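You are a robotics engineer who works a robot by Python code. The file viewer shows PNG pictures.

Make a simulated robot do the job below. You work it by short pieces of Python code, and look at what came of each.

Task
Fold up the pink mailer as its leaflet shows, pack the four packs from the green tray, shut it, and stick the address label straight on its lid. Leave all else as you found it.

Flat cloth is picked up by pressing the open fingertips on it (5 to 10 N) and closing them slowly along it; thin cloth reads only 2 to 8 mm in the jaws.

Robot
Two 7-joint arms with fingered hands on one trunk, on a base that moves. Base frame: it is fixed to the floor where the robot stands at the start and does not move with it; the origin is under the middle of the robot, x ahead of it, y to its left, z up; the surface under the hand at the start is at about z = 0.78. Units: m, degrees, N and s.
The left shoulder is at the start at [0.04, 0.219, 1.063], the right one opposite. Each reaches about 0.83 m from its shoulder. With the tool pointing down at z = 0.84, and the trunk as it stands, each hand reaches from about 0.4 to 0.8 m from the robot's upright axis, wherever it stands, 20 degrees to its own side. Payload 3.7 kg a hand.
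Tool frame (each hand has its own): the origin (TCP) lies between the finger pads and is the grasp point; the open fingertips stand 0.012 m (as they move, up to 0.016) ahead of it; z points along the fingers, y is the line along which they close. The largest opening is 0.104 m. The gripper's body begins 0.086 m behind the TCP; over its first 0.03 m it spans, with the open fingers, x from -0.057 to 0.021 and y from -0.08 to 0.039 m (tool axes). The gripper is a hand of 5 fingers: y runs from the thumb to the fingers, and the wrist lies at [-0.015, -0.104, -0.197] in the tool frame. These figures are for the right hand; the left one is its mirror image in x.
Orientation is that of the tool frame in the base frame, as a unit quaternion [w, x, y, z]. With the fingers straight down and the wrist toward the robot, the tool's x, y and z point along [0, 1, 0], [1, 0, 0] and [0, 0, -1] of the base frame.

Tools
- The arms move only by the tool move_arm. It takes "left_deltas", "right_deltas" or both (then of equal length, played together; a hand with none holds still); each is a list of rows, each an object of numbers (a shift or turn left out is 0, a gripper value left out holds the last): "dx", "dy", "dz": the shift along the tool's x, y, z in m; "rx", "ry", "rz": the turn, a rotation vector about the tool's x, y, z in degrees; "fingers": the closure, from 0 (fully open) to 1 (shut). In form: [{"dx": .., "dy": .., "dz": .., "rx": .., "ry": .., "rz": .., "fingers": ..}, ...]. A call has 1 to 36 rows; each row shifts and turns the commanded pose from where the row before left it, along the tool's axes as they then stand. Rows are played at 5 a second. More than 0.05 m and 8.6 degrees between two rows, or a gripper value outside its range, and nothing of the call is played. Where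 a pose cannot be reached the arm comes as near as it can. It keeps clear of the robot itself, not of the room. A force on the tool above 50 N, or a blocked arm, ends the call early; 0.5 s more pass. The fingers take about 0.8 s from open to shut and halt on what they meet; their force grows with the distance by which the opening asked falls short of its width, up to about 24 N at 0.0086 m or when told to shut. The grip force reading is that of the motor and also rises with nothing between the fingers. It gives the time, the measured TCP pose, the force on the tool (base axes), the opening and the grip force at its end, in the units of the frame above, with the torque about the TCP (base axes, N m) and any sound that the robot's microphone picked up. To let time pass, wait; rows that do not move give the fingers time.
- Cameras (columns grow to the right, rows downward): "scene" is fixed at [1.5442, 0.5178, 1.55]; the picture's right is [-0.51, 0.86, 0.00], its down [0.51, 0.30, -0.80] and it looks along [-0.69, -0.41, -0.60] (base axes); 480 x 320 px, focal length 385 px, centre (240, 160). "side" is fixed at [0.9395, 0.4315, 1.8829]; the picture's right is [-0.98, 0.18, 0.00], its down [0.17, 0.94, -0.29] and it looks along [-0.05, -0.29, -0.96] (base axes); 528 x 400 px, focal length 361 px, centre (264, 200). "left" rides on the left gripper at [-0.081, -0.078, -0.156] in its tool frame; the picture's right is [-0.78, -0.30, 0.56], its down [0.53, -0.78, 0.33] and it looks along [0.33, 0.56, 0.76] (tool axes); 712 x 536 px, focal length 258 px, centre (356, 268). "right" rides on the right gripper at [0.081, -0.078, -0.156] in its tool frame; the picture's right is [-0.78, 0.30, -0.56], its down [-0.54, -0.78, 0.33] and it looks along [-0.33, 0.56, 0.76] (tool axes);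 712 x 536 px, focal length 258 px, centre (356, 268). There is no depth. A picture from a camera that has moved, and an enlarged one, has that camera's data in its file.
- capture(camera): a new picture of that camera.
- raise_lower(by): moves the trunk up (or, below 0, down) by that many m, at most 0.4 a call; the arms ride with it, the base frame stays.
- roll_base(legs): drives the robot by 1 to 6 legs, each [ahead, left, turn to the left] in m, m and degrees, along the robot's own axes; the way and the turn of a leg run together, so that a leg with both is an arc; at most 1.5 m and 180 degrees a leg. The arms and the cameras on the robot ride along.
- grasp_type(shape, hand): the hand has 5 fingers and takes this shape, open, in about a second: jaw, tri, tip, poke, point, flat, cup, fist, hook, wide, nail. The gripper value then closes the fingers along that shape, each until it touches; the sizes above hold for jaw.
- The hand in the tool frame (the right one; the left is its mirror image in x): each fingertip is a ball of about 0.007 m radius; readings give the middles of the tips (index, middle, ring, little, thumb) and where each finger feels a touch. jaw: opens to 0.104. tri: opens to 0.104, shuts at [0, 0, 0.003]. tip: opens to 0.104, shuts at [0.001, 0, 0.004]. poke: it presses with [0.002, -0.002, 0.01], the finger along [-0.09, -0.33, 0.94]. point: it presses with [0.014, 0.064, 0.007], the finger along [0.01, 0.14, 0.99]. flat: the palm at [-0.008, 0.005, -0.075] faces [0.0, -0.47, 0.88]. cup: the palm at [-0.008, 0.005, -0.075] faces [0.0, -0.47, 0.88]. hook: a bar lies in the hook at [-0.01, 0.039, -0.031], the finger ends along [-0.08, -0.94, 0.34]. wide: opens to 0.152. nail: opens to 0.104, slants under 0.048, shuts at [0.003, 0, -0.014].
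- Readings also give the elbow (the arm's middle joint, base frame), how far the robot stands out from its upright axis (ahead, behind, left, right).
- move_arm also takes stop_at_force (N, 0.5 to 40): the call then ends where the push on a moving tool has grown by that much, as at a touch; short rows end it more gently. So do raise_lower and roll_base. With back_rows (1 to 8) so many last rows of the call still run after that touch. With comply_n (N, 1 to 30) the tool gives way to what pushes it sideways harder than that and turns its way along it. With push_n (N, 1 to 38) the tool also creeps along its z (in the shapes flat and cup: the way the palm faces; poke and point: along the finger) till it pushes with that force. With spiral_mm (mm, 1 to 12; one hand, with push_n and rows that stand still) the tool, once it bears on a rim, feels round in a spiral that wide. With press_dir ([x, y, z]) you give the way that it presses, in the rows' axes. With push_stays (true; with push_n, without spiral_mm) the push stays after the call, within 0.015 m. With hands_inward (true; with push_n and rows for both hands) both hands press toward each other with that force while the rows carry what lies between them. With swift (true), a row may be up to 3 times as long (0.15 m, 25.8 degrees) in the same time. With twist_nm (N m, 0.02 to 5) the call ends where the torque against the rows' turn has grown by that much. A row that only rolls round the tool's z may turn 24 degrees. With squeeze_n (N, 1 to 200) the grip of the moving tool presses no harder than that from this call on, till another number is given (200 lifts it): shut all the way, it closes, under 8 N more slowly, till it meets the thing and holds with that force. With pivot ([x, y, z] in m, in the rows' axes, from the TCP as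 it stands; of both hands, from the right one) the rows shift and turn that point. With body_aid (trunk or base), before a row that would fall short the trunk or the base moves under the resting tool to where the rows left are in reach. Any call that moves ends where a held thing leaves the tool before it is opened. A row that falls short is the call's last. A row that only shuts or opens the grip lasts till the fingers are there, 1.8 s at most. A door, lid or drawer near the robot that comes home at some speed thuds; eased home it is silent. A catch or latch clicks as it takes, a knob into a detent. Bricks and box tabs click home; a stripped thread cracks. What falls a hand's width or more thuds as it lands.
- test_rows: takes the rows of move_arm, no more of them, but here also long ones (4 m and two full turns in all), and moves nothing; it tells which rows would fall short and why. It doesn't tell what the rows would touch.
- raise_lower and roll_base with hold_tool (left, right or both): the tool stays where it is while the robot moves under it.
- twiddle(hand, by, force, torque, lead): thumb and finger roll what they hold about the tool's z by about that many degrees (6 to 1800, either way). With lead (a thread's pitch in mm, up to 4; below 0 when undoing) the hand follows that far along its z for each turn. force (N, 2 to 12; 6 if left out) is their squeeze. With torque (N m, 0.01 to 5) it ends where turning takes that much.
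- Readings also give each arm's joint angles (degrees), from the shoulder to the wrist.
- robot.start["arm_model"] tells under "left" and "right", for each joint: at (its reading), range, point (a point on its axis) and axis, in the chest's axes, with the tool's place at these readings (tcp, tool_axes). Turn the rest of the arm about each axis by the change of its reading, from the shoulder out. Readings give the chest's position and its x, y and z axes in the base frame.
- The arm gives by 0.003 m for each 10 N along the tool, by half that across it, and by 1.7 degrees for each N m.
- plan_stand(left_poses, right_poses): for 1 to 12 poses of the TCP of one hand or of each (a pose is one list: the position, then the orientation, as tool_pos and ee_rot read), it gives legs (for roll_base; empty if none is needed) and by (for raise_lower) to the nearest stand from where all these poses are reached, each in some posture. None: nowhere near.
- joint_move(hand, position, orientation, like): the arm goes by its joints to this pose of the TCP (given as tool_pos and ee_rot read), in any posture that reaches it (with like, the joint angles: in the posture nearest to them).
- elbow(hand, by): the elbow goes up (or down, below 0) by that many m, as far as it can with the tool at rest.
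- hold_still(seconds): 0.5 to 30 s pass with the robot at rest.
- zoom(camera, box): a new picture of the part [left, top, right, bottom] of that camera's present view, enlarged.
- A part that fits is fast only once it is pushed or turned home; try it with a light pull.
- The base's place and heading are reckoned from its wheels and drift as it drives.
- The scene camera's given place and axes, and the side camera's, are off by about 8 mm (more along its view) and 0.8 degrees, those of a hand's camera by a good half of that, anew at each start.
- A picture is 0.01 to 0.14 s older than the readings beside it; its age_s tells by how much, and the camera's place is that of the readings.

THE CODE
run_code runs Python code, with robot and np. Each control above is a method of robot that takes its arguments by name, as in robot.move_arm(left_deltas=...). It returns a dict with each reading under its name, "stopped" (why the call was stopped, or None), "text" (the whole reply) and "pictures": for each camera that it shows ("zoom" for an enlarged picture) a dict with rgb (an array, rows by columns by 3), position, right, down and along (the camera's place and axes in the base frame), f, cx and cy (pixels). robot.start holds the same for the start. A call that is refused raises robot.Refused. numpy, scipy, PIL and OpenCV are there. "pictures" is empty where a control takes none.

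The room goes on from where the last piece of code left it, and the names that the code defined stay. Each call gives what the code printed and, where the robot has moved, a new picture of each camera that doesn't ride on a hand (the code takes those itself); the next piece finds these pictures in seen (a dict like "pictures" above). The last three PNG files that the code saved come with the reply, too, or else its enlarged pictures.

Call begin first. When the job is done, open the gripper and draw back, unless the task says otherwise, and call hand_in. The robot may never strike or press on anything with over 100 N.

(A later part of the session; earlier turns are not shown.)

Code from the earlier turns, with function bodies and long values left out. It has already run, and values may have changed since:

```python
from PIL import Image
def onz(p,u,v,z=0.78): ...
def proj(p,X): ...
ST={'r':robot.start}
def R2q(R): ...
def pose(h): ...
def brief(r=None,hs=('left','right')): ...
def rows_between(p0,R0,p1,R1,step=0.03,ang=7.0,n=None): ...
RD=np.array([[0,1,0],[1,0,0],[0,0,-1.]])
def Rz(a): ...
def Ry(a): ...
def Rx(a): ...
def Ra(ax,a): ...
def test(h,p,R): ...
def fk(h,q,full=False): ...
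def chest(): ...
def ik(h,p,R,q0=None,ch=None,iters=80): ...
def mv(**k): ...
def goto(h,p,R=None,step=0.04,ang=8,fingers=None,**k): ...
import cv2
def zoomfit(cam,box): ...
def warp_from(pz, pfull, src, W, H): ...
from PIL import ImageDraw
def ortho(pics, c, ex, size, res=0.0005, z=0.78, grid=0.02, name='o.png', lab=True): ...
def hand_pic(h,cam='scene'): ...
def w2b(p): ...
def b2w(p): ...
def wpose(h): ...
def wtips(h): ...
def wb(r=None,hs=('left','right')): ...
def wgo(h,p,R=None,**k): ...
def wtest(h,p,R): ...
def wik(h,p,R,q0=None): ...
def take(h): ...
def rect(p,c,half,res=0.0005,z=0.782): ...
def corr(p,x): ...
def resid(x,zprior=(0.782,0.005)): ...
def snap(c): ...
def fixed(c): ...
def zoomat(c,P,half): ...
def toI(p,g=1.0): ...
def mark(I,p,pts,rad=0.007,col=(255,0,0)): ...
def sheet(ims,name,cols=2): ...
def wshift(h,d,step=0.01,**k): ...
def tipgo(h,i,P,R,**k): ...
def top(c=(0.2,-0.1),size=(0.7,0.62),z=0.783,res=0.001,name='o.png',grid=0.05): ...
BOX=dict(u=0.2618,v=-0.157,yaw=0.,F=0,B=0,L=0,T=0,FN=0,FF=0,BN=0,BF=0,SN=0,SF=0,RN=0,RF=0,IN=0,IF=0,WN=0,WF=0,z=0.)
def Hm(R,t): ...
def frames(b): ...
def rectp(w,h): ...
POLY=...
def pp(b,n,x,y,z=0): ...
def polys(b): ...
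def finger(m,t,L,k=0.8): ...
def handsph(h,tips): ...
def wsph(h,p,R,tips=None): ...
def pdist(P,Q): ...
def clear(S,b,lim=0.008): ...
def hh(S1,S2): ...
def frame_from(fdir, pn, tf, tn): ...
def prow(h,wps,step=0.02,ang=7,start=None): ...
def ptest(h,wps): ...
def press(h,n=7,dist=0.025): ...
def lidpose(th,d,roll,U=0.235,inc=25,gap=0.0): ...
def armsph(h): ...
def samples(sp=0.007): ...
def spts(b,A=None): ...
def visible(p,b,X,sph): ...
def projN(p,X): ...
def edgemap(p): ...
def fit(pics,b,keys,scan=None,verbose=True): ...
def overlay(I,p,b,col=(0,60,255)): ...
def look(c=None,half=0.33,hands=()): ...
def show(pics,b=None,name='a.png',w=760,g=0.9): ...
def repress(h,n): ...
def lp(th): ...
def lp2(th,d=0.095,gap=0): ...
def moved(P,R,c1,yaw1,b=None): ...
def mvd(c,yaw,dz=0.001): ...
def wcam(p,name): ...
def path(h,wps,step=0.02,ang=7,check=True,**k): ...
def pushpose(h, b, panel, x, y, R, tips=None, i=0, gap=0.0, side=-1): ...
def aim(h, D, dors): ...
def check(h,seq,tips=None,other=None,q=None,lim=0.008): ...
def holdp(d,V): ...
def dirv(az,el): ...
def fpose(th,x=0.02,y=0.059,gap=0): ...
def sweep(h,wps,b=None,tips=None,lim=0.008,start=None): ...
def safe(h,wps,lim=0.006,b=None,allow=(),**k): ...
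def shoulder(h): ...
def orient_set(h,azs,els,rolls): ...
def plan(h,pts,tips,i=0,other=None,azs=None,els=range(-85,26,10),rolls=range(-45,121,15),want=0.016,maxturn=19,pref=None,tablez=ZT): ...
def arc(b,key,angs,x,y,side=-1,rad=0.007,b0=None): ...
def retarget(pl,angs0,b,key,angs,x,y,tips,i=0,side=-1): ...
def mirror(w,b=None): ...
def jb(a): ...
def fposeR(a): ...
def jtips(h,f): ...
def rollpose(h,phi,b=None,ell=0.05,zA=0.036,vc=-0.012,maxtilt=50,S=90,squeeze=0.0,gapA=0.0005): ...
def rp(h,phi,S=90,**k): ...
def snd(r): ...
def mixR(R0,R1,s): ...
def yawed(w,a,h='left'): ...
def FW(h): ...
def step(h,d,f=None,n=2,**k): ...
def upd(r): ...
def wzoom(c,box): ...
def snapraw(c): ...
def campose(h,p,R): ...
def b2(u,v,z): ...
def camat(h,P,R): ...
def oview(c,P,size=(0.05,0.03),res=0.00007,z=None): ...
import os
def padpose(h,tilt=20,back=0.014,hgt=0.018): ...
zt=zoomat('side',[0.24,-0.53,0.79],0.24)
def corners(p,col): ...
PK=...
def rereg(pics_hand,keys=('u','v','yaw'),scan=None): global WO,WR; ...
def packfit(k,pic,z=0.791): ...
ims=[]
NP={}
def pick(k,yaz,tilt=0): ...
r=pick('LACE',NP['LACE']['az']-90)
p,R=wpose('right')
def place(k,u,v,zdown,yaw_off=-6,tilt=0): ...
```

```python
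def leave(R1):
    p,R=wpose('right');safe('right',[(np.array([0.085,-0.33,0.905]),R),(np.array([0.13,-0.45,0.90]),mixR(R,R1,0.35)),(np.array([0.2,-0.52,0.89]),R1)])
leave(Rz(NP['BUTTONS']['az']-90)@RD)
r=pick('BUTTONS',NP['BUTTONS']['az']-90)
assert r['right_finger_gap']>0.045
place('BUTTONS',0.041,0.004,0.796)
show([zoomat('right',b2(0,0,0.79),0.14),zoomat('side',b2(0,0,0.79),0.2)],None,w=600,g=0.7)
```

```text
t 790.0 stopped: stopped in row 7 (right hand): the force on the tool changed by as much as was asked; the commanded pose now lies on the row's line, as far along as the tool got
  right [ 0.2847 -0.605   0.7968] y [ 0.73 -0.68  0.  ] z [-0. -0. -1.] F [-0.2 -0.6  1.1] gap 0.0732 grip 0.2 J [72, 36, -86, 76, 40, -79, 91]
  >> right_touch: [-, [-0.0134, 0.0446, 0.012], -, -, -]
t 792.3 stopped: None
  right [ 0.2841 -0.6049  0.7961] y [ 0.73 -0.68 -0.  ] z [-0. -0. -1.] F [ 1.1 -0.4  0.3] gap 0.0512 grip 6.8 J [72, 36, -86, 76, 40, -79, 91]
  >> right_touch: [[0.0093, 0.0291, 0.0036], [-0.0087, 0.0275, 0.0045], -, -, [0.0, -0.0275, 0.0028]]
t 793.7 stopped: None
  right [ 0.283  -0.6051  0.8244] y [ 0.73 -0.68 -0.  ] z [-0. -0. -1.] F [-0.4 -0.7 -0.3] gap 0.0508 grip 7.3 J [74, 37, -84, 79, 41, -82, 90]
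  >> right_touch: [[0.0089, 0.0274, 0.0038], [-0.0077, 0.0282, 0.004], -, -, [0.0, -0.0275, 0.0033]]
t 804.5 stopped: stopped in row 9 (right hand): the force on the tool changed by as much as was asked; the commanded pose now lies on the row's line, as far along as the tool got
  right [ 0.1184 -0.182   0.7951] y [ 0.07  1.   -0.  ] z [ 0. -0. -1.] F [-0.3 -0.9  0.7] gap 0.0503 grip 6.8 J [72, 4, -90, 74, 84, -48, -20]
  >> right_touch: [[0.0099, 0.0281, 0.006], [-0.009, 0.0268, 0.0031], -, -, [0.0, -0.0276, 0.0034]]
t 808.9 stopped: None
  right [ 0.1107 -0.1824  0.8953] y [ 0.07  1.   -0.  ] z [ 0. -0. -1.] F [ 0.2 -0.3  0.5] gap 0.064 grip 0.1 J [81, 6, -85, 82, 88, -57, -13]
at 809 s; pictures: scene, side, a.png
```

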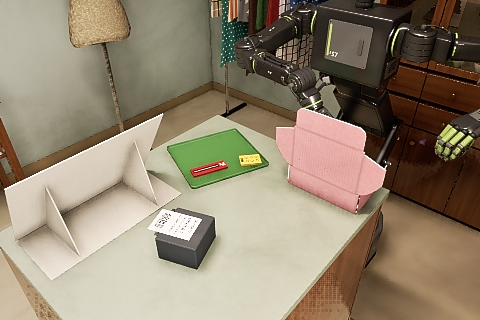

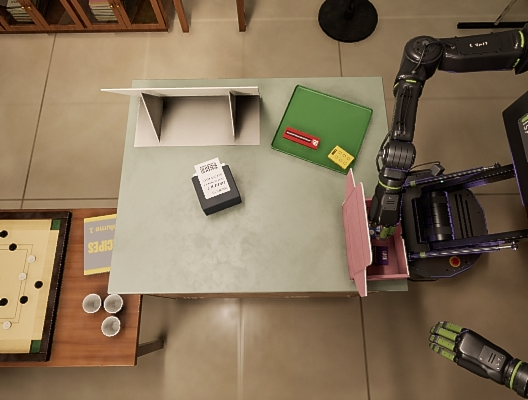

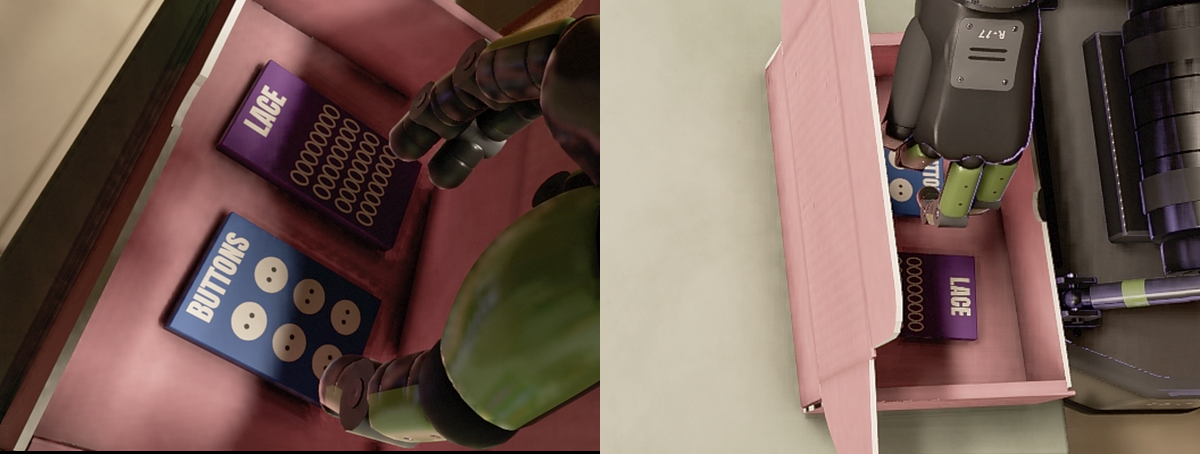

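```python
yz=NP['ZIP']['az']+90;tilt=0
for tl in(0,8,-8,15,-15):
    R=Rz(yz)@RD@Ry(tl);print(tl,R[:,2].round(2),[np.round(wik('right',[*NP['ZIP']['c'],z],R)[0][3]) for z in(0.795,0.87)])
leave(Rz(45)@RD)
pic=zoomat('right',[*PK['HOOKS']['c'],0.791],0.11);PK['HOOKS'].update(L=0.070);NP['HOOKS'],I=packfit('HOOKS',pic);I.save('a.png')
```

```text
0 [ 0.  0. -1.] [np.float64(36.0), np.float64(45.0)]
8 [-0.13  0.06 -0.99] [np.float64(18.0), np.float64(23.0)]
-8 [ 0.13 -0.06 -0.99] [np.float64(51.0), np.float64(58.0)]
15 [-0.24  0.1  -0.97] [np.float64(20.0), np.float64(18.0)]
-15 [ 0.24 -0.1  -0.97] [np.float64(61.0), np.float64(66.0)]
HOOKS offset mm -0.5 -2.0 deg -0.5
at 812 s; pictures: scene, side, a.png
```

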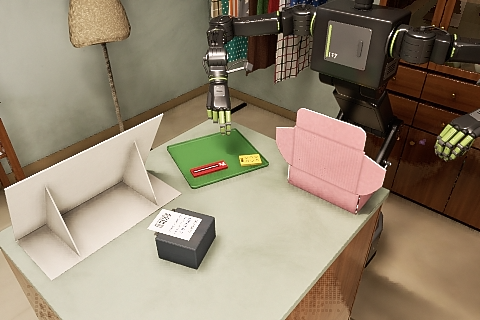

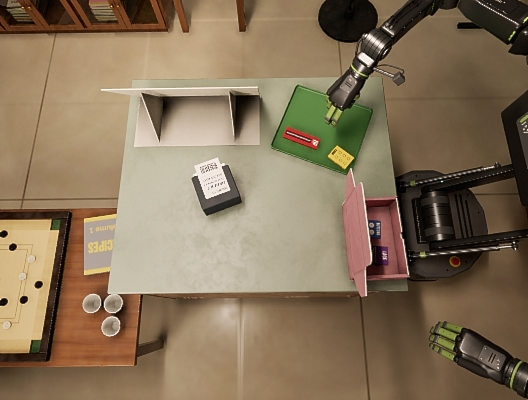

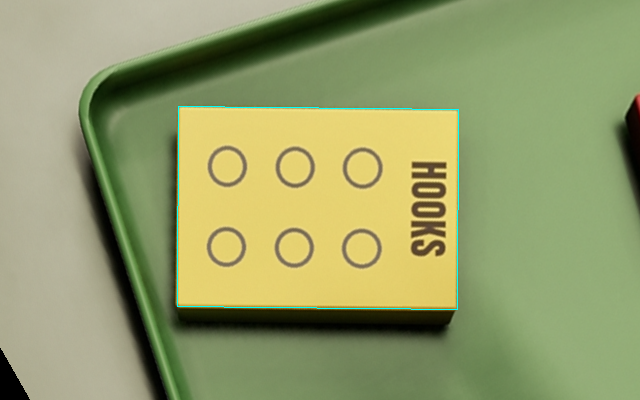

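```python
r=pick('ZIP',yz)
assert r['right_finger_gap']>0.03
def place(k,u,v,zdown,yaw_off=-6,tilt=0):
    R=Rz(BOX['yaw']+180+yaw_off)@RD@Ry(tilt);P=b2(u,v,0);p,R0=wpose('right')
    safe('right',[(np.array([p[0]-0.01,p[1]-0.01,0.88]),R0),(np.array([0.12,-0.45,0.90]),mixR(R0,R,0.7)),(np.array([0.085,-0.33,0.90]),R),(P+[-0.012,0,0.895],R),(P+[0,0,0.875],R)],step=0.025,ang=6)
    assert ST['r']['right_finger_gap']>NP[k]['W']-0.008,'lost it'
    safe('right',[(P+[0,0,zdown+0.012],R)],allow=('base','table'),step=0.015,lim=0.004,stop_at_force=4)
    r=wshift('right',[0,0,-0.02],step=0.002,stop_at_force=2.2);wb(r,['right'])
    f=1-(NP[k]['W']+0.012)/0.104
    mv(right_deltas=[{'fingers':float(f),'dz':-0.001},{},{}]);wshift('right',[0,0,0.012],step=0.004);wshift('right',[-0.008,0,0.08],step=0.02);wb(hs=['right'])
place('ZIP',-0.038,0.003,0.806,yaw_off=-4)
show([zoomat('right',b2(0,0,0.79),0.14),zoomat('left',b2(0,0,0.79),0.16)],None,w=600,g=0.7)
```

```text
t 817.0 stopped: stopped in row 7 (right hand): the force on the tool changed by as much as was asked; the commanded pose now lies on the row's line, as far along as the tool got
  right [ 0.3149 -0.4888  0.7955] y [0.4  0.92 0.  ] z [ 0.  0. -1.] F [-0.6  0.7  0.5] gap 0.0599 grip 0.0 J [71, 21, -73, 38, 104, -61, -62]
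  >> right_touch: [-, [-0.0135, 0.0362, 0.0122], -, -, -]
t 819.1 stopped: None
  right [ 0.314  -0.4891  0.7956] y [0.4  0.92 0.  ] z [ 0.  0. -1.] F [ 0.2 -0.2  0.8] gap 0.0374 grip 6.6 J [71, 21, -73, 38, 104, -61, -62]
  >> right_touch: [[0.009, 0.0206, 0.0029], [-0.0082, 0.0213, 0.0028], -, -, [-0.0005, -0.0186, 0.003]]
t 820.5 stopped: None
  right [ 0.3125 -0.4906  0.8244] y [0.4  0.92 0.  ] z [ 0.  0. -1.] F [ 0.8 -0.2 -0.2] gap 0.0365 grip 6.9 J [74, 23, -72, 42, 103, -63, -58]
  >> right_touch: [[0.0092, 0.0218, 0.0043], [-0.0081, 0.0208, 0.004], -, -, [-0.0003, -0.0192, 0.0042]]
t 831.3 stopped: stopped in row 9 (right hand): the force on the tool changed by as much as was asked; the commanded pose now lies on the row's line, as far along as the tool got
  right [ 0.1152 -0.1025  0.8046] y [ 0.04  1.   -0.01] z [-0.   -0.01 -1.  ] F [0.6 0.4 1.3] gap 0.0369 grip 7.4 J [72, -11, -89, 57, 88, -50, -25]
  >> right_touch: [[0.0097, 0.0208, 0.0034], [-0.0077, 0.0214, 0.0038], -, -, [0.0016, -0.0194, 0.0044]]
t 834.9 stopped: None
  right [ 0.1085 -0.1038  0.8965] y [ 0.04  1.   -0.  ] z [-0.01 -0.   -1.  ] F [ 0.6 -0.2  0.4] gap 0.0521 grip 0.0 J [81, -9, -84, 65, 89, -57, -17]
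at 835 s; pictures: scene, side, a.png
```

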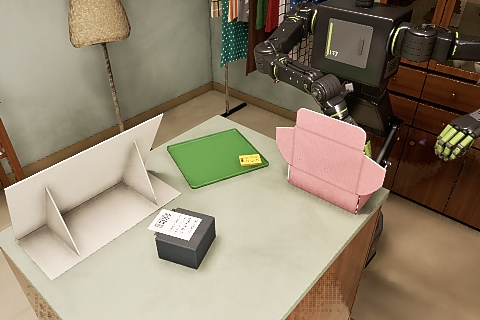

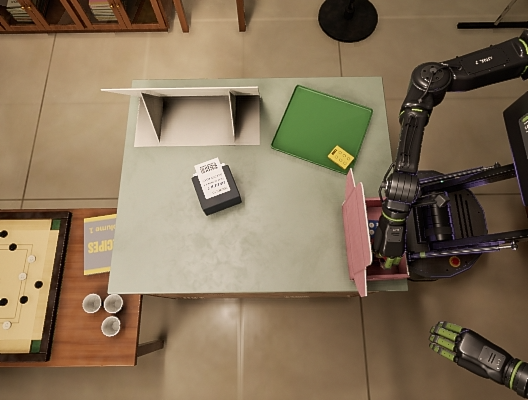

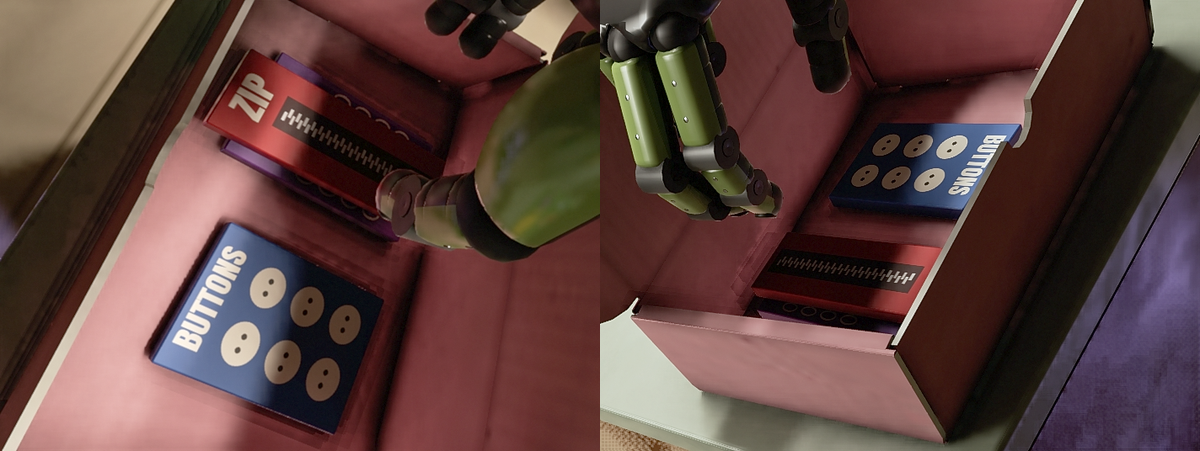

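```python
v=NP['HOOKS'];a=np.radians(v['az']);ex=np.array([np.cos(a),np.sin(a),0]);ey=np.array([-ex[1],ex[0],0]);R=Rz(v['az']+90)@RD
c=np.array([*v['c'],0])+0.012*ex-0.004*ey
p,R0=wpose('right');mv(right_deltas=[{'fingers':float(1-0.065/0.104)},{}],squeeze_n=200)
safe('right',[(np.array([0.085,-0.33,0.905]),R0),(np.array([0.13,-0.44,0.89]),R),(c+[0,0,0.85],R),(c+[0,0,0.812],R)],allow=('table',))
print(ST['r']['right_fingertips']);z1=zoomat('right',c+[0,0,0.795],0.07)
r=wshift('right',[0,0,-0.022],step=0.002,stop_at_force=2.2);wb(r,['right'])
show([z1,zoomat('scene',c+[0,0,0.8],0.09)],None,w=600)
```

```text
[[0.0093, 0.0397, 0.0039], [-0.0081, 0.0389, 0.0044], [-0.0253, -0.0073, -0.0548], [-0.0352, -0.0081, -0.0618], [-0.0007, -0.0412, 0.003]]
t 842.2 stopped: stopped in row 11 (right hand): the force on the tool changed by as much as was asked; the commanded pose now lies on the row's line, as far along as the tool got
  right [ 0.1931 -0.4266  0.7959] y [ 0.64  0.77 -0.  ] z [ 0. -0. -1.] F [ 0.6 -0.2  0.2] gap 0.0654 grip 0.1 J [72, 40, -89, 94, 70, -43, 7]
  >> right_touch: [-, [-0.0127, 0.0404, 0.0122], -, -, -]
at 842 s; pictures: scene, side, a.png
```

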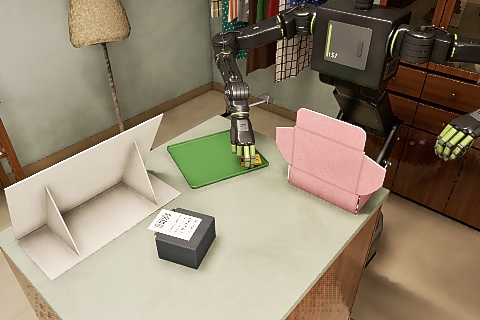

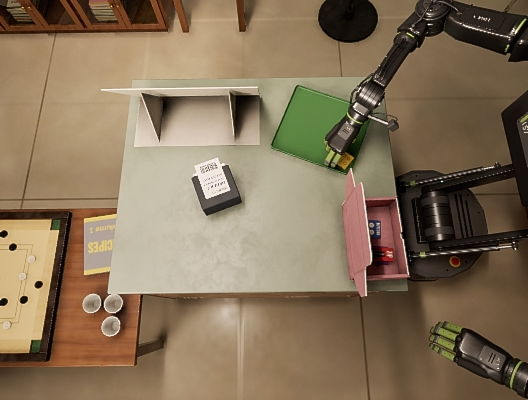

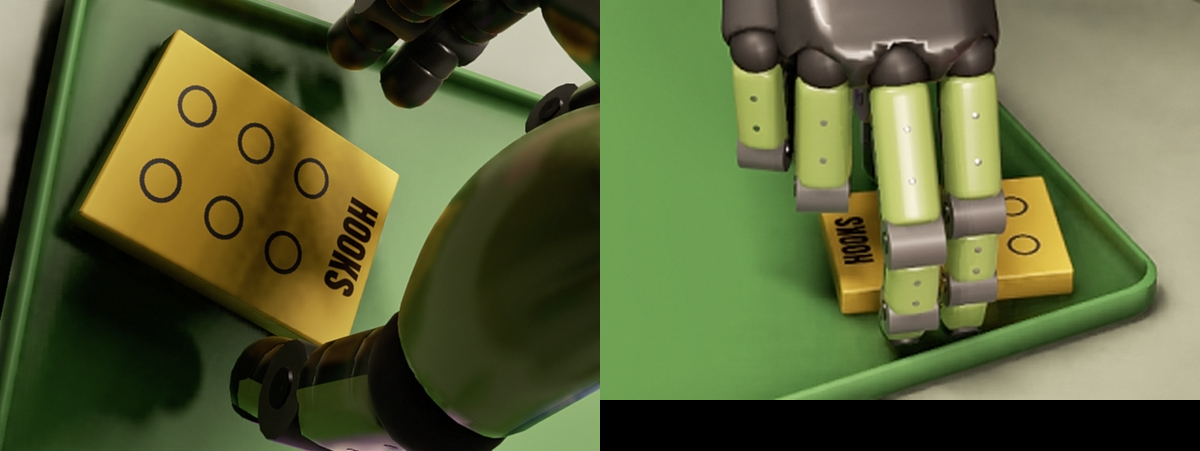

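```python
mv(right_deltas=[{'fingers':0.47,'dz':-0.0003,'dy':0.003},{}]);r=mv(right_deltas=[{'fingers':0.68},{},{},{}],squeeze_n=7);wb(r,['right'])
r=wshift('right',[0,0,0.03],step=0.006);wb(r,['right'])
assert r['right_finger_gap']>0.042
place('HOOKS',0.041,0.010,0.805)
p,R=wpose('right');safe('right',[(np.array([0.06,-0.30,0.93]),Rz(75)@RD)])
pic=zoomat('right',b2(0,0,0.8),0.15);ortho([pic],(BOX['u'],BOX['v']),Rz(BOX['yaw'])[:2,0],(0.26,0.18),res=0.0003,z=0.801,grid=0.02,name='o.png')
show([pic,zoomat('left',b2(0,0,0.79),0.16)],None,w=600,g=0.7)
```

```text
t 844.2 stopped: None
  right [ 0.1944 -0.4254  0.7961] y [ 0.64  0.77 -0.  ] z [ 0. -0. -1.] F [-0.3  0.1  0.3] gap 0.046 grip 7.0 J [72, 39, -89, 93, 71, -43, 7]
  >> right_touch: [[0.009, 0.0257, 0.0064], [-0.0088, 0.0263, 0.0043], -, -, [-0.0002, -0.0237, 0.0031]]
t 845.7 stopped: None
  right [ 0.195  -0.4242  0.825 ] y [ 0.64  0.77 -0.  ] z [ 0. -0. -1.] F [ 0.   0.  -0.6] gap 0.0457 grip 7.2 J [74, 40, -88, 95, 72, -47, 8]
  >> right_touch: [[0.0096, 0.0254, 0.0035], [-0.0099, 0.0251, 0.0046], -, -, [0.0001, -0.0237, 0.0026]]
t 855.5 stopped: stopped in row 8 (right hand): the force on the tool changed by as much as was asked; the commanded pose now lies on the row's line, as far along as the tool got
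  right [ 0.1245 -0.1819  0.803 ] y [0.07 1.   0.  ] z [ 0.  0. -1.] F [-0.2 -0.2  1.4] gap 0.046 grip 7.3 J [72, 4, -89, 74, 86, -49, -21]
  >> right_touch: [[0.0094, 0.0256, 0.0041], [-0.0095, 0.0259, 0.0035], -, -, [0.0001, -0.0238, 0.0026]]
t 859.0 stopped: None
  right [ 0.1158 -0.1827  0.8974] y [0.07 1.   0.  ] z [ 0.  0. -1.] F [ 0.4 -0.   0.6] gap 0.063 grip 0.0 J [81, 6, -85, 80, 89, -56, -14]
at 860 s; pictures: scene, side, o.png, a.png
```

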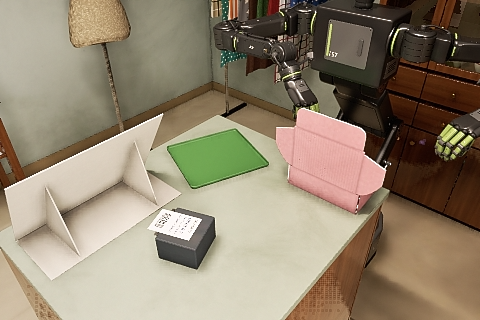

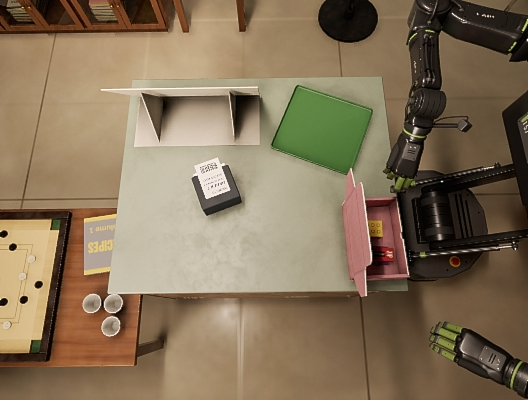

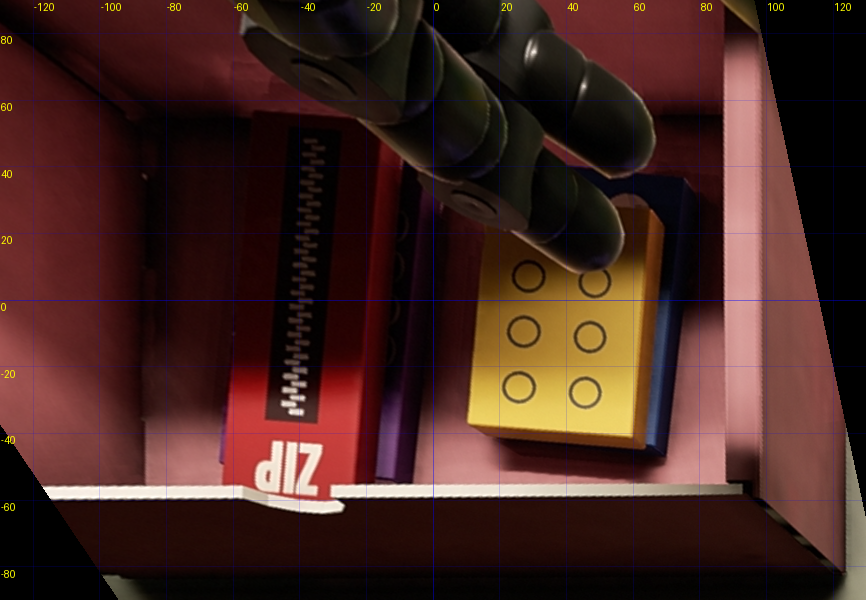

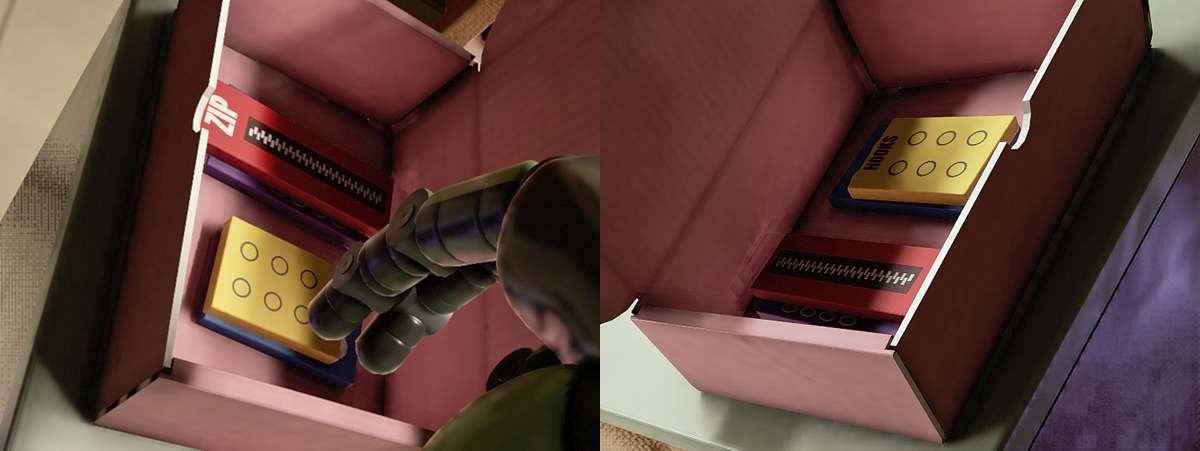

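```python
Rr=Rz(BOX['yaw']+180)@RD
safe('right',[camat('right',b2(0.045,-0.075,1.06),Rr)])
pics=look(half=0.25,hands=('left','right'));b=fit(pics,dict(BOX,F=90,B=88,L=1),['u','v','yaw']);br=fit(pics[3:],b,['u','v','yaw']);BOX.update(b)
pic=zoomat('right',b2(-0.02,0,0.8),0.13);exx=Rz(BOX['yaw'])[:2,0];ims=[]
for z in(0.7825,0.8025):
    ortho([pic],(BOX['u'],BOX['v']),exx,(0.25,0.18),res=0.00035,z=z,grid=0.01,name='t.png');a=np.asarray(Image.open('t.png')).astype(float);ims.append(Image.fromarray((255*(a/255)**0.6).astype(np.uint8)))
os.remove('t.png');sheet(ims,'o.png',2)
```

```text
fit {'u': 0.1168, 'v': -0.1416, 'yaw': -87.9}
fit {'u': 0.1167, 'v': -0.1427, 'yaw': -88.2}
at 862 s; pictures: scene, side, o.png
```

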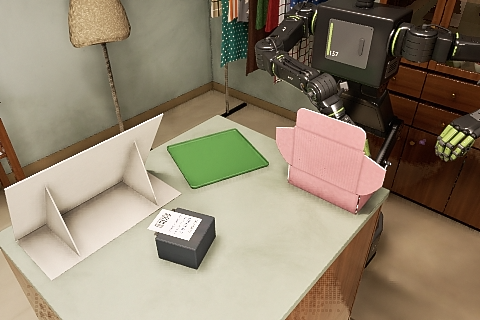

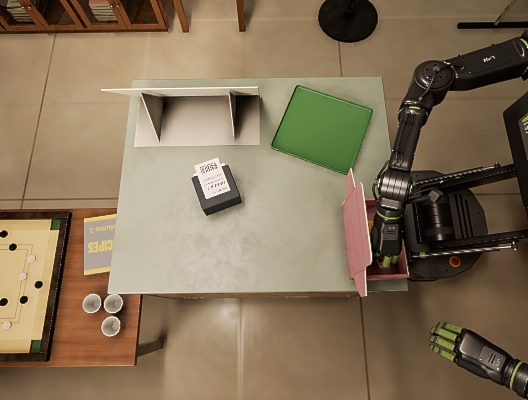

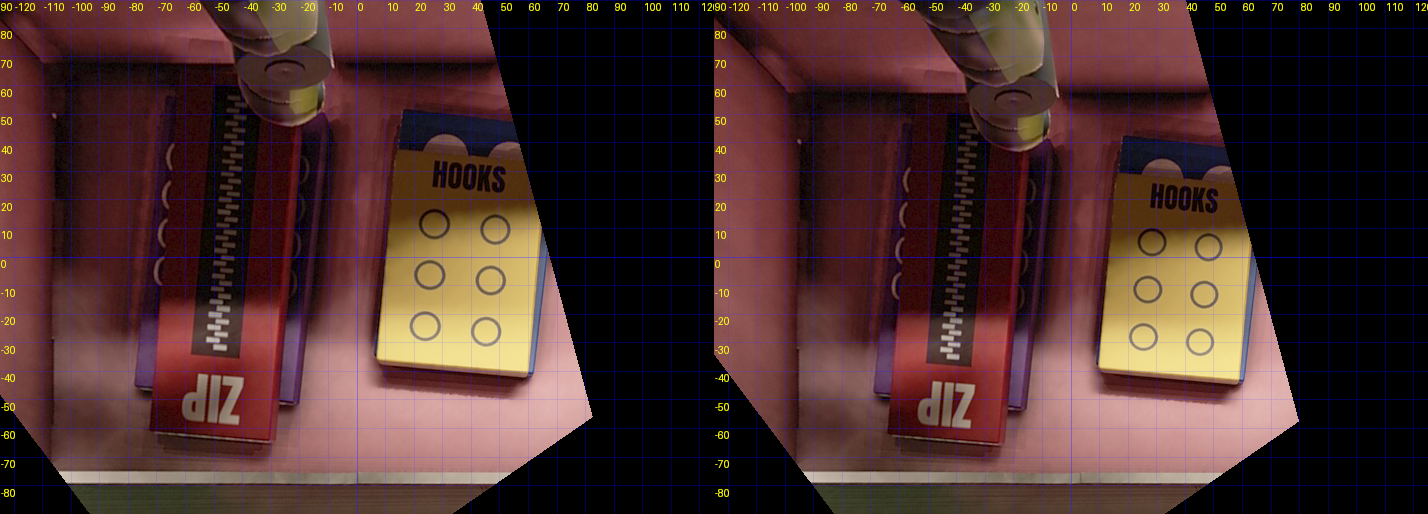

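```python
R=Rz(BOX['yaw']+180-4)@RD;P=b2(-0.041,-0.005,0)
mv(right_deltas=[{'fingers':float(1-0.056/0.104)},{}],squeeze_n=200)
safe('right',[(P+[0,0,0.885],R),(P+[0,0,0.815],R)],lim=0.004,step=0.02)
r=wshift('right',[0,0,-0.016],step=0.002,stop_at_force=2.2);wb(r,['right'])
mv(right_deltas=[{'fingers':0.56,'dz':-0.0005},{}]);r=mv(right_deltas=[{'fingers':0.76},{},{},{}],squeeze_n=7);wb(r,['right'])
assert 0.03<r['right_finger_gap']<0.045
wshift('right',[0,0,0.004],step=0.002);r=wshift('right',Rz(BOX['yaw'])[:,1]*0.009,step=0.002,stop_at_force=2.5);wb(r,['right'])
r=wshift('right',[0,0,-0.01],step=0.002,stop_at_force=2.2)
mv(right_deltas=[{'fingers':0.5,'dz':-0.001},{},{}]);wshift('right',[0,0,0.012],step=0.004);wshift('right',[-0.008,0,0.08],step=0.02)
safe('right',[camat('right',b2(0.045,-0.075,1.06),Rr)])
pics=look(half=0.25,hands=('left','right'));b=fit(pics,dict(BOX),['u','v','yaw']);BOX.update(b)
pic=zoomat('right',b2(-0.02,0,0.8),0.13);ortho([pic],(BOX['u'],BOX['v']),exx,(0.25,0.18),res=0.00035,z=0.8025,grid=0.01,name='o.png')
```

```text
t 866.7 stopped: None
  right [ 0.1114 -0.1006  0.7972] y [0.03 1.   0.  ] z [-0.  0. -1.] F [ 0.8 -0.4  0. ] gap 0.0552 grip 0.0 J [74, -11, -92, 58, 91, -47, -24]
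  >> right_touch: [-, [-0.0078, 0.0642, -0.0367], -, -, -]
t 869.0 stopped: None
  right [ 0.11   -0.0979  0.8014] y [0.03 1.   0.01] z [-0.    0.01 -1.  ] F [-0.5  1.1  4.4] gap 0.0397 grip 7.1 J [74, -11, -92, 58, 91, -47, -24]
  >> right_touch: [[0.0104, 0.0251, 0.0084], [-0.0069, 0.027, 0.0109], -, -, [-0.0029, -0.0271, 0.0097]]
t 871.0 stopped: None
  right [ 0.1184 -0.0997  0.8044] y [ 0.03  1.   -0.  ] z [-0.01 -0.   -1.  ] F [1.3 0.1 0.1] gap 0.0393 grip 6.9 J [74, -12, -91, 55, 92, -49, -27]
  >> right_touch: [[0.0098, 0.0234, 0.0067], [-0.0063, 0.027, 0.0109], -, -, [-0.004, -0.0253, 0.0095]]
fit {'u': 0.1167, 'v': -0.1418, 'yaw': -87.8}
at 876 s; pictures: scene, side, o.png
```

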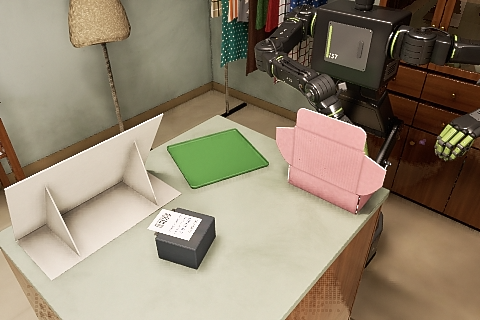

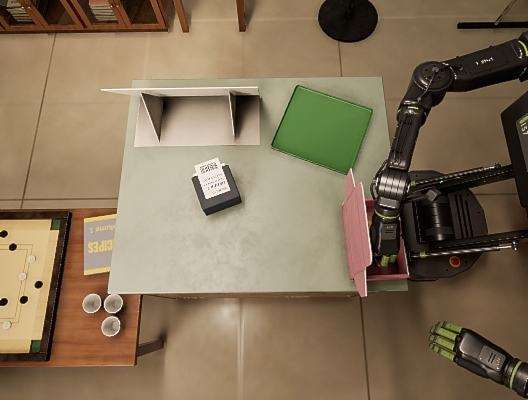

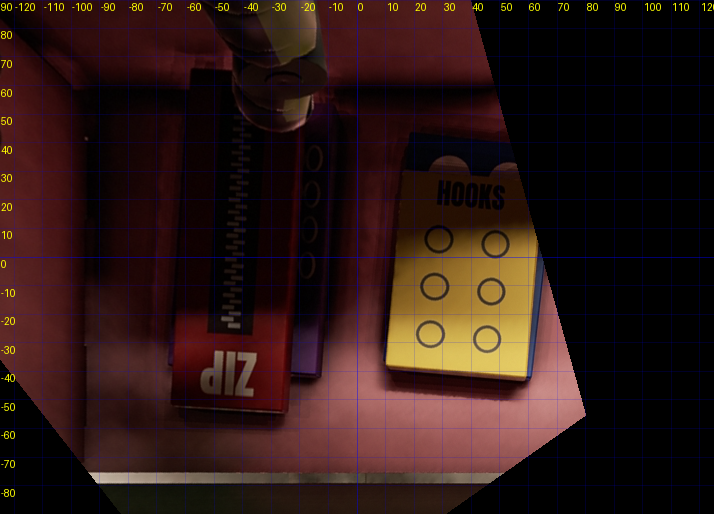

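```python
p,R=wpose('right');safe('right',[(np.array([0.09,-0.36,0.92]),Rz(70)@RD),(np.array([0.10,-0.56,0.94]),Rz(35)@Ry(-10)@RD)])
upd(robot.grasp_type(shape='jaw',hand='right'));mv(right_deltas=[{'fingers':0.4},{}],squeeze_n=200)
r=upd(robot.roll_base(legs=[[-0.07,0.195,0]]));print(r['stopped'],r['robot x, y, heading'],b2w(r['chest position']))
safe('left',[([0.02,0.12,0.95],Rz(-45)@Ry(-10)@RD)]);wb()
pics=look(half=0.3,hands=('left','right'));b=fit(pics[:2],dict(BOX),['u','v','yaw','L','T']);BOX.update(b)
fit(pics[2:3],dict(BOX),['u','v','yaw']);fit(pics[3:],dict(BOX),['u','v','yaw']);bh=fit(pics[2:],dict(BOX),['u','v','yaw']);show(pics[2:],bh,w=600)
```

```text
None [0.0918, 0.3887, -9.6] [-0.4015 -0.1353  1.1269]
t 886.7 stopped: None
  left [0.0226 0.1186 0.9505] y [ 0.69 -0.7   0.17] z [ 0.12 -0.12 -0.99] F [-0.1 -0.2  0.5] gap 0.0525 grip 0.0 J [80, 82, -79, 122, 95, -45, -8]
  right [ 0.0291 -0.3586  0.9428] y [0.8  0.57 0.18] z [ 0.14  0.1  -0.98] F [-0.3 -0.8  0. ] gap 0.0619 grip 0.1 J [85, 79, -87, 129, 73, -44, 22]
fit {'u': 0.1163, 'v': -0.1402, 'yaw': -88.2, 'L': 0.4, 'T': -1.7}
fit {'u': 0.1172, 'v': -0.1416, 'yaw': -87.7}
fit {'u': 0.1118, 'v': -0.1399, 'yaw': -87.7}
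fit {'u': 0.1138, 'v': -0.1399, 'yaw': -87.9}
at 887 s; pictures: scene, side, a.png
```

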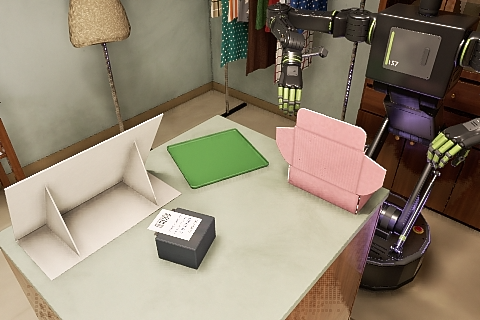

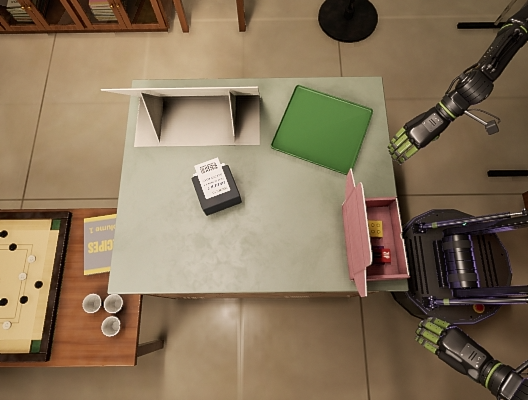

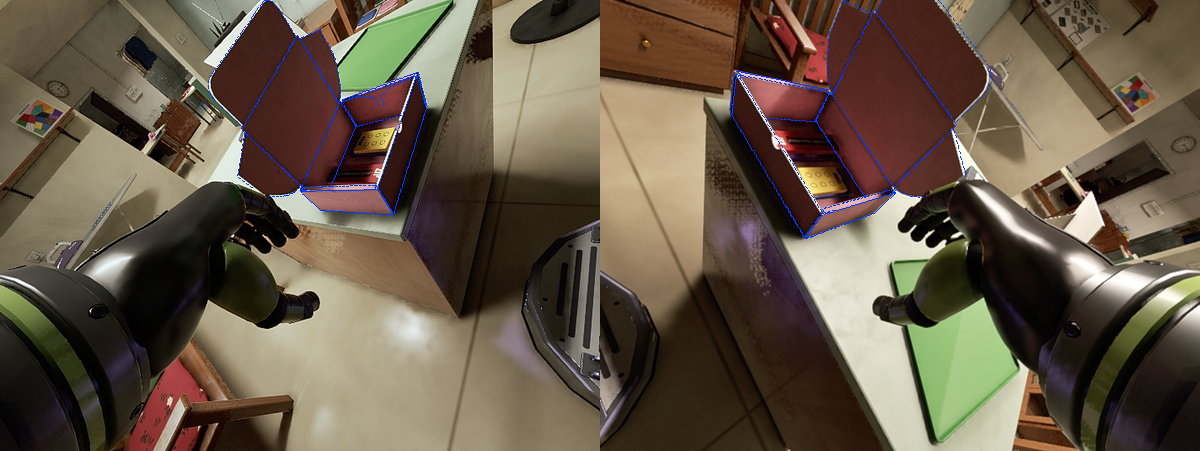

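```python
import inspect
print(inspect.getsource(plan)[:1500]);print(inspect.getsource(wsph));print(POLY['WF'],POLY['T'],POLY['L'],POLY['F'])
pics=look()
show(pics,BOX,'a.png')
show([snap('scene'),snap('side')],None,'b.png')
```

```text
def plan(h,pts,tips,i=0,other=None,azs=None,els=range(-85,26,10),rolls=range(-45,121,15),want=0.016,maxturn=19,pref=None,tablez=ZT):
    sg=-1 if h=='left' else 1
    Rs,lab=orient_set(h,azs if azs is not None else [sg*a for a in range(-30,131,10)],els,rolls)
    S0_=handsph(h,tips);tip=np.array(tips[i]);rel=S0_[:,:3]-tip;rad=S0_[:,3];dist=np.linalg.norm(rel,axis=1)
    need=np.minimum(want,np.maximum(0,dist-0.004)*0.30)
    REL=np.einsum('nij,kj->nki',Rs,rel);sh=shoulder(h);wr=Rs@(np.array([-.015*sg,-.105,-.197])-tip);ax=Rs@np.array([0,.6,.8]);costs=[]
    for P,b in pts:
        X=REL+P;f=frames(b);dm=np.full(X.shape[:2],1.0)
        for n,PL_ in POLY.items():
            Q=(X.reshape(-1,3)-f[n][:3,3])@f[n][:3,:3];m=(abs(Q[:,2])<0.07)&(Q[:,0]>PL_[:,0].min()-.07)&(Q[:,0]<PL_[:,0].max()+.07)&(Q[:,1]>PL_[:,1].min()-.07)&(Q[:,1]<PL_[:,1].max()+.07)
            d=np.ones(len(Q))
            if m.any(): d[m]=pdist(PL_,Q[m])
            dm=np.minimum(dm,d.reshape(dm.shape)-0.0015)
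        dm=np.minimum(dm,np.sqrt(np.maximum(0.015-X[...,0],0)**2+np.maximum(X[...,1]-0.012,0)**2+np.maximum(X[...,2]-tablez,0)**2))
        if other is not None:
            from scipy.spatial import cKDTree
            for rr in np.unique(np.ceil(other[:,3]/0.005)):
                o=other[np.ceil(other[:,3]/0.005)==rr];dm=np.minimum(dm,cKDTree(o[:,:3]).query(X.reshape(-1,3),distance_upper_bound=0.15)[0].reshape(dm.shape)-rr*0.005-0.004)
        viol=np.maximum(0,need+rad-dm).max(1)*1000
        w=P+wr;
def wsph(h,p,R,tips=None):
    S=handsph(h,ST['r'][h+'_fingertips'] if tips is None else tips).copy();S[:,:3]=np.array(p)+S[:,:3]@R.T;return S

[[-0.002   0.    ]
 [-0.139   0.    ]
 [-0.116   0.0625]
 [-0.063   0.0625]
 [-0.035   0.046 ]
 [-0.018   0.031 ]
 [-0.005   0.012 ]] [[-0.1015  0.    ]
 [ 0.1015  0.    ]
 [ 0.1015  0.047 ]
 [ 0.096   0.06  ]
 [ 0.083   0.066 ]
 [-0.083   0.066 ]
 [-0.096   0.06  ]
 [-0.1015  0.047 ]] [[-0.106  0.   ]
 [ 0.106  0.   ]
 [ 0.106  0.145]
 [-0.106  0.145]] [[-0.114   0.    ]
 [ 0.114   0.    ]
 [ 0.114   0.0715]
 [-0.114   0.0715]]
at 887 s; pictures: a.png, b.png
```

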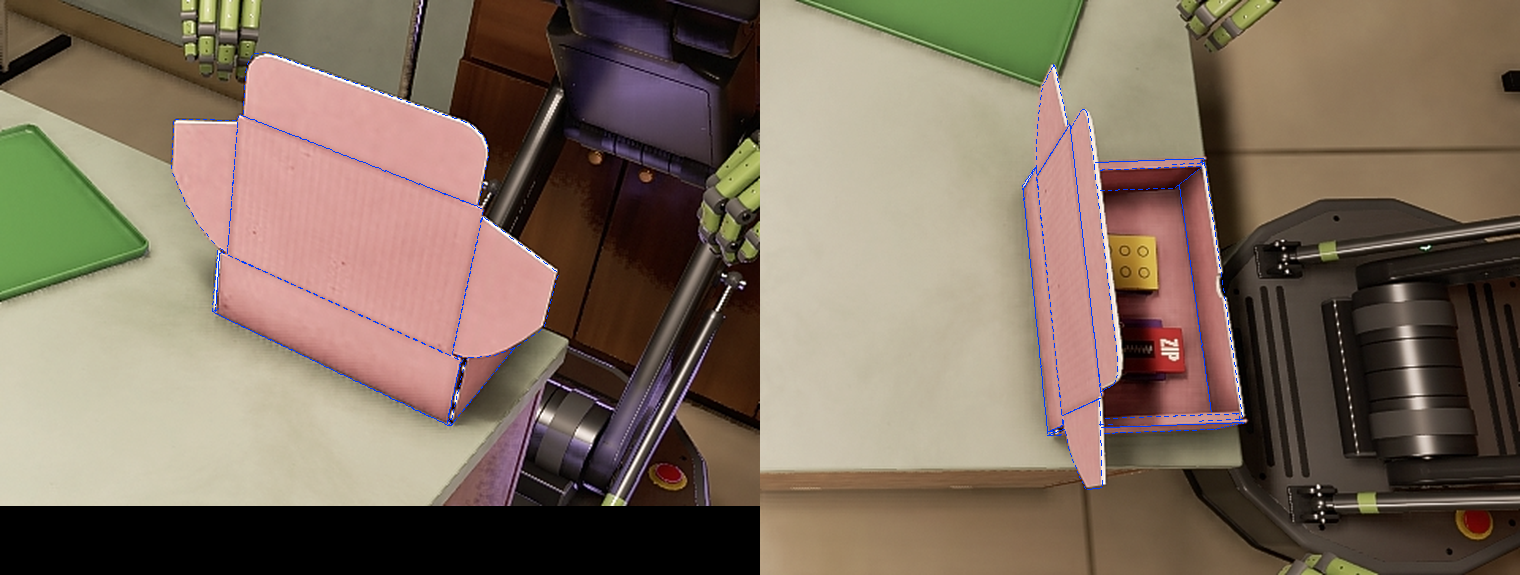

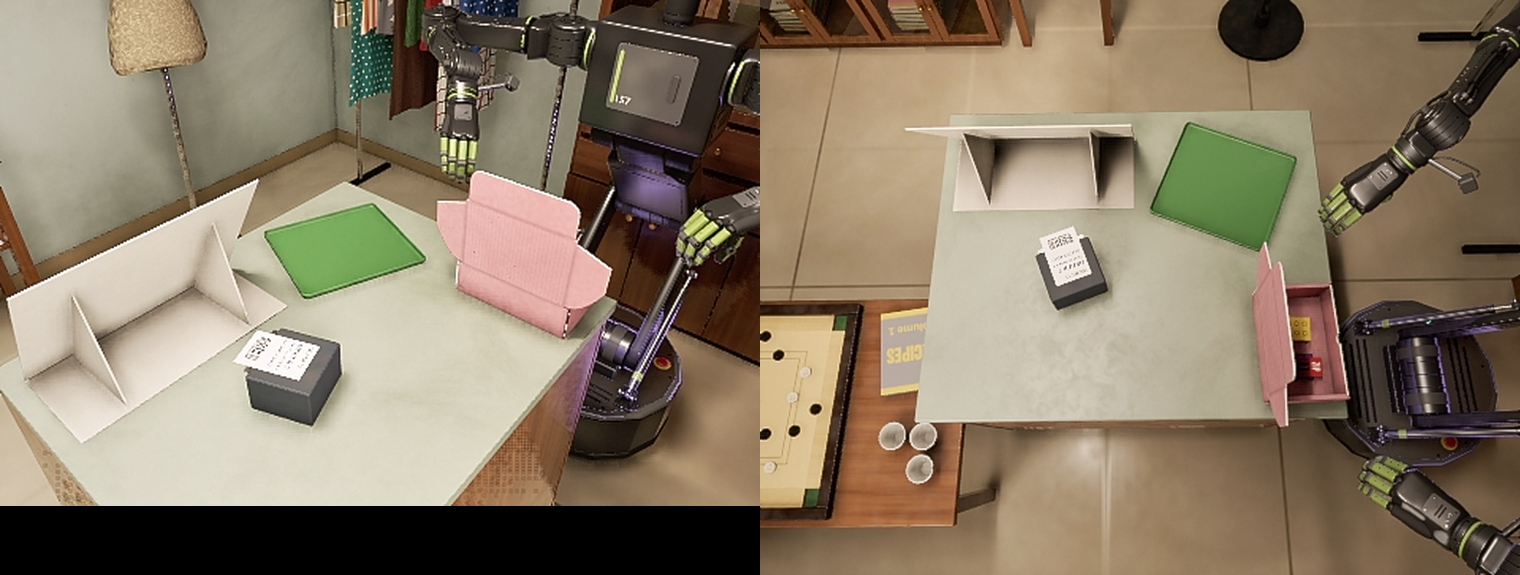

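```python
r=upd(robot.grasp_type(shape='flat',hand='left'));wb(r,('left',))
pL,RL=padpose('left');print(pL,sweep('left',[(pL+[0,0.01,0.06],RL),(pL,RL)]),ptest('left',[(pL+[0,0.01,0.06],RL),(pL,RL)]))
SL=wsph('left',pL-[0,0,0.011],RL)
def flappose(b,T,L,ell=0.045,x=0.0,lag=0):
    bb=dict(b,T=T,L=L);F=frames(bb)['T'];yv=F[:3,1];zv=F[:3,2]
    z=-yv;y=-zv;R=np.c_[np.cross(y,z),y,z]@Rx(lag)
    return (pp(bb,'T',x,ell,0)-R@[0,0,0.003],R),bb
seq=[]
for T in(0,20,45,70,90,105):
    (p,R),bb=flappose(BOX,T,0.4);seq.append(((p,R),bb,f'T{T} {p.round(3)} {R[:,2].round(2)}'))
check('right',seq,jtips('right',1.0),SL)
```

```text
t 887.6 stopped: None
  left [0.0226 0.1184 0.9506] y [ 0.69 -0.7   0.17] z [ 0.12 -0.12 -0.99] F [-0.5 -0.7  0.4] gap 0.0961 grip 0.1 J [80, 82, -79, 122, 95, -45, -8]
[0.0945 0.0448 0.8213] ({}, 'middle-index:284') every row is in reach
T0 [ 0.199 -0.138  1.046] [-0.03 -0.   -1.  ] [103, 12, -88, 72, 70, -80, 60]  ['T:index:3', 'T:middle:3', 'T:ring:5', 'T:little:6', 'T:thumb:3'] thumb-ring:200
T20 [ 0.183 -0.138  1.043] [ 0.32  0.01 -0.95] [100, 19, -89, 96, 45, -80, 80]  ['T:index:3', 'T:middle:3', 'T:ring:5', 'T:little:6', 'T:thumb:3'] thumb-ring:191
T45 [ 0.165 -0.139  1.033] [ 0.69  0.02 -0.73] [78, 21, -81, 113, 1, -90, 82]  ['T:index:3', 'T:middle:3', 'T:ring:5', 'T:little:6', 'T:thumb:3'] thumb-middle:175
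T70 [ 0.153 -0.139  1.016] [ 0.93  0.03 -0.37] [42, 17, -65, 111, -52, -71, 74]  ['T:index:3', 'T:middle:3', 'T:ring:5', 'T:little:6', 'T:thumb:3'] cam-thumb:136
T90 [ 0.15  -0.139  0.999] [ 1.    0.03 -0.03] [33, 15, -64, 98, -89, -64, 99]  ['T:index:3', 'T:middle:3', 'T:ring:5', 'T:little:6', 'T:thumb:3'] cam-thumb:78
T105 [ 0.151 -0.139  0.987] [0.97 0.03 0.23] [39, 13, -73, 81, -104, -77, 117]  ['F:wrist:-3', 'T:index:3', 'T:middle:3', 'T:ring:5', 'T:little:6', 'T:thumb:3'] cam-thumb:49
at 888 s; pictures: scene, side
```

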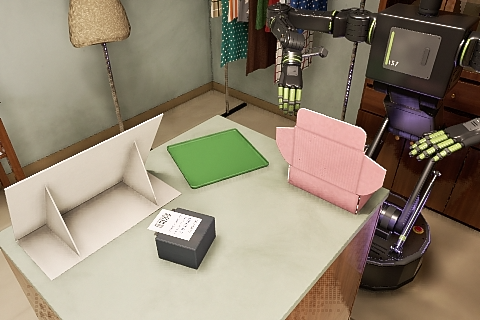

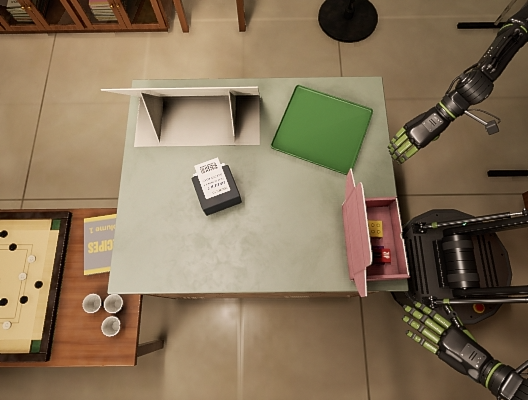

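```python
print([ (j['range']) for j in robot.start['arm_model']['right']['joints']] if 'joints' in robot.start['arm_model']['right'] else robot.start['arm_model']['right'].keys())
def flappose(b,T,L,ell=0.047,x=0.0,lag=0,ry=0):
    bb=dict(b,T=T,L=L);F=frames(bb)['T'];yv=F[:3,1];zv=F[:3,2]
    z=-yv;y=-zv;R=np.c_[np.cross(y,z),y,z]@Rx(lag)@Ry(ry)
    return (pp(bb,'T',x,ell,0)-R@[0,0,0.003],R),bb
for ry in(0,15,30):
    seq=[]
    for T,lag in((0,-8),(20,-5),(45,0),(70,8),(90,14),(105,20)):
        (p,R),bb=flappose(BOX,T,0.4,lag=lag,ry=ry,x=0.01);seq.append(((p,R),bb,f'ry{ry} T{T} {R[:,2].round(2)}'))
    check('right',seq,jtips('right',1.0),SL,lim=0.002)
```

```text
dict_keys(['at', 'range', 'point', 'axis', 'slides', 'tcp', 'tool_axes'])
ry0 T0 [ 0.11  0.   -0.99] [102, 17, -87, 82, 61, -79, 67]  [] thumb-ring:205
ry0 T20 [ 0.4   0.01 -0.92] [97, 22, -88, 101, 38, -82, 81]  [] thumb-ring:197
ry0 T45 [ 0.69  0.02 -0.73] [77, 23, -80, 114, 0, -90, 81]  [] thumb-middle:181
ry0 T70 [ 0.87  0.03 -0.49] [45, 18, -63, 116, -39, -76, 67]  [] thumb-middle:160
ry0 T90 [ 0.96  0.03 -0.27] [31, 16, -58, 109, -67, -61, 79]  [] cam-thumb:117
ry0 T105 [ 0.99  0.03 -0.11] [29, 16, -60, 101, -85, -59, 94]  ['T:middle:2'] cam-thumb:90
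ry15 T0 [ 0.1   0.26 -0.96] [95, 24, -79, 87, 61, -71, 69]  [] thumb-ring:205
ry15 T20 [ 0.38  0.27 -0.89] [87, 29, -77, 105, 36, -71, 80]  [] thumb-ring:197
ry15 T45 [ 0.66  0.28 -0.7 ] [66, 30, -69, 117, 0, -72, 81]  [] thumb-middle:182
ry15 T70 [ 0.83  0.28 -0.48] [45, 28, -61, 118, -32, -60, 79]  [] thumb-middle:162
ry15 T90 [ 0.92  0.29 -0.26] [30, 24, -54, 112, -64, -45, 91]  ['T:middle:2'] thumb-middle:145
ry15 T105 [ 0.95  0.29 -0.11] [29, 23, -57, 104, -87, -46, 110]  ['T:middle:1'] cam-index:133
ry30 T0 [ 0.08  0.5  -0.86] [87, 31, -73, 91, 63, -60, 70]  [] thumb-ring:205
ry30 T20 [ 0.33  0.51 -0.79] [76, 35, -67, 107, 37, -57, 78]  [] thumb-ring:197
ry30 T45 [ 0.58  0.52 -0.63] [56, 35, -59, 117, 4, -51, 80]  [] thumb-middle:182
ry30 T70 [ 0.74  0.52 -0.43] [36, 30, -49, 116, -26, -36, 80]  [] thumb-middle:164
ry30 T90 [ 0.82  0.53 -0.23] [17, 15, -30, 109, -57, -9, 84]  ['T:middle:1', 'T:ring:2'] thumb-middle:148
ry30 T105 [ 0.84  0.53 -0.1 ] [10, 1, -17, 101, -38, 15, 51]  ['T:middle:0', 'T:ring:0'] thumb-middle:138
at 888 s; pictures: none, as the robot has not moved
```

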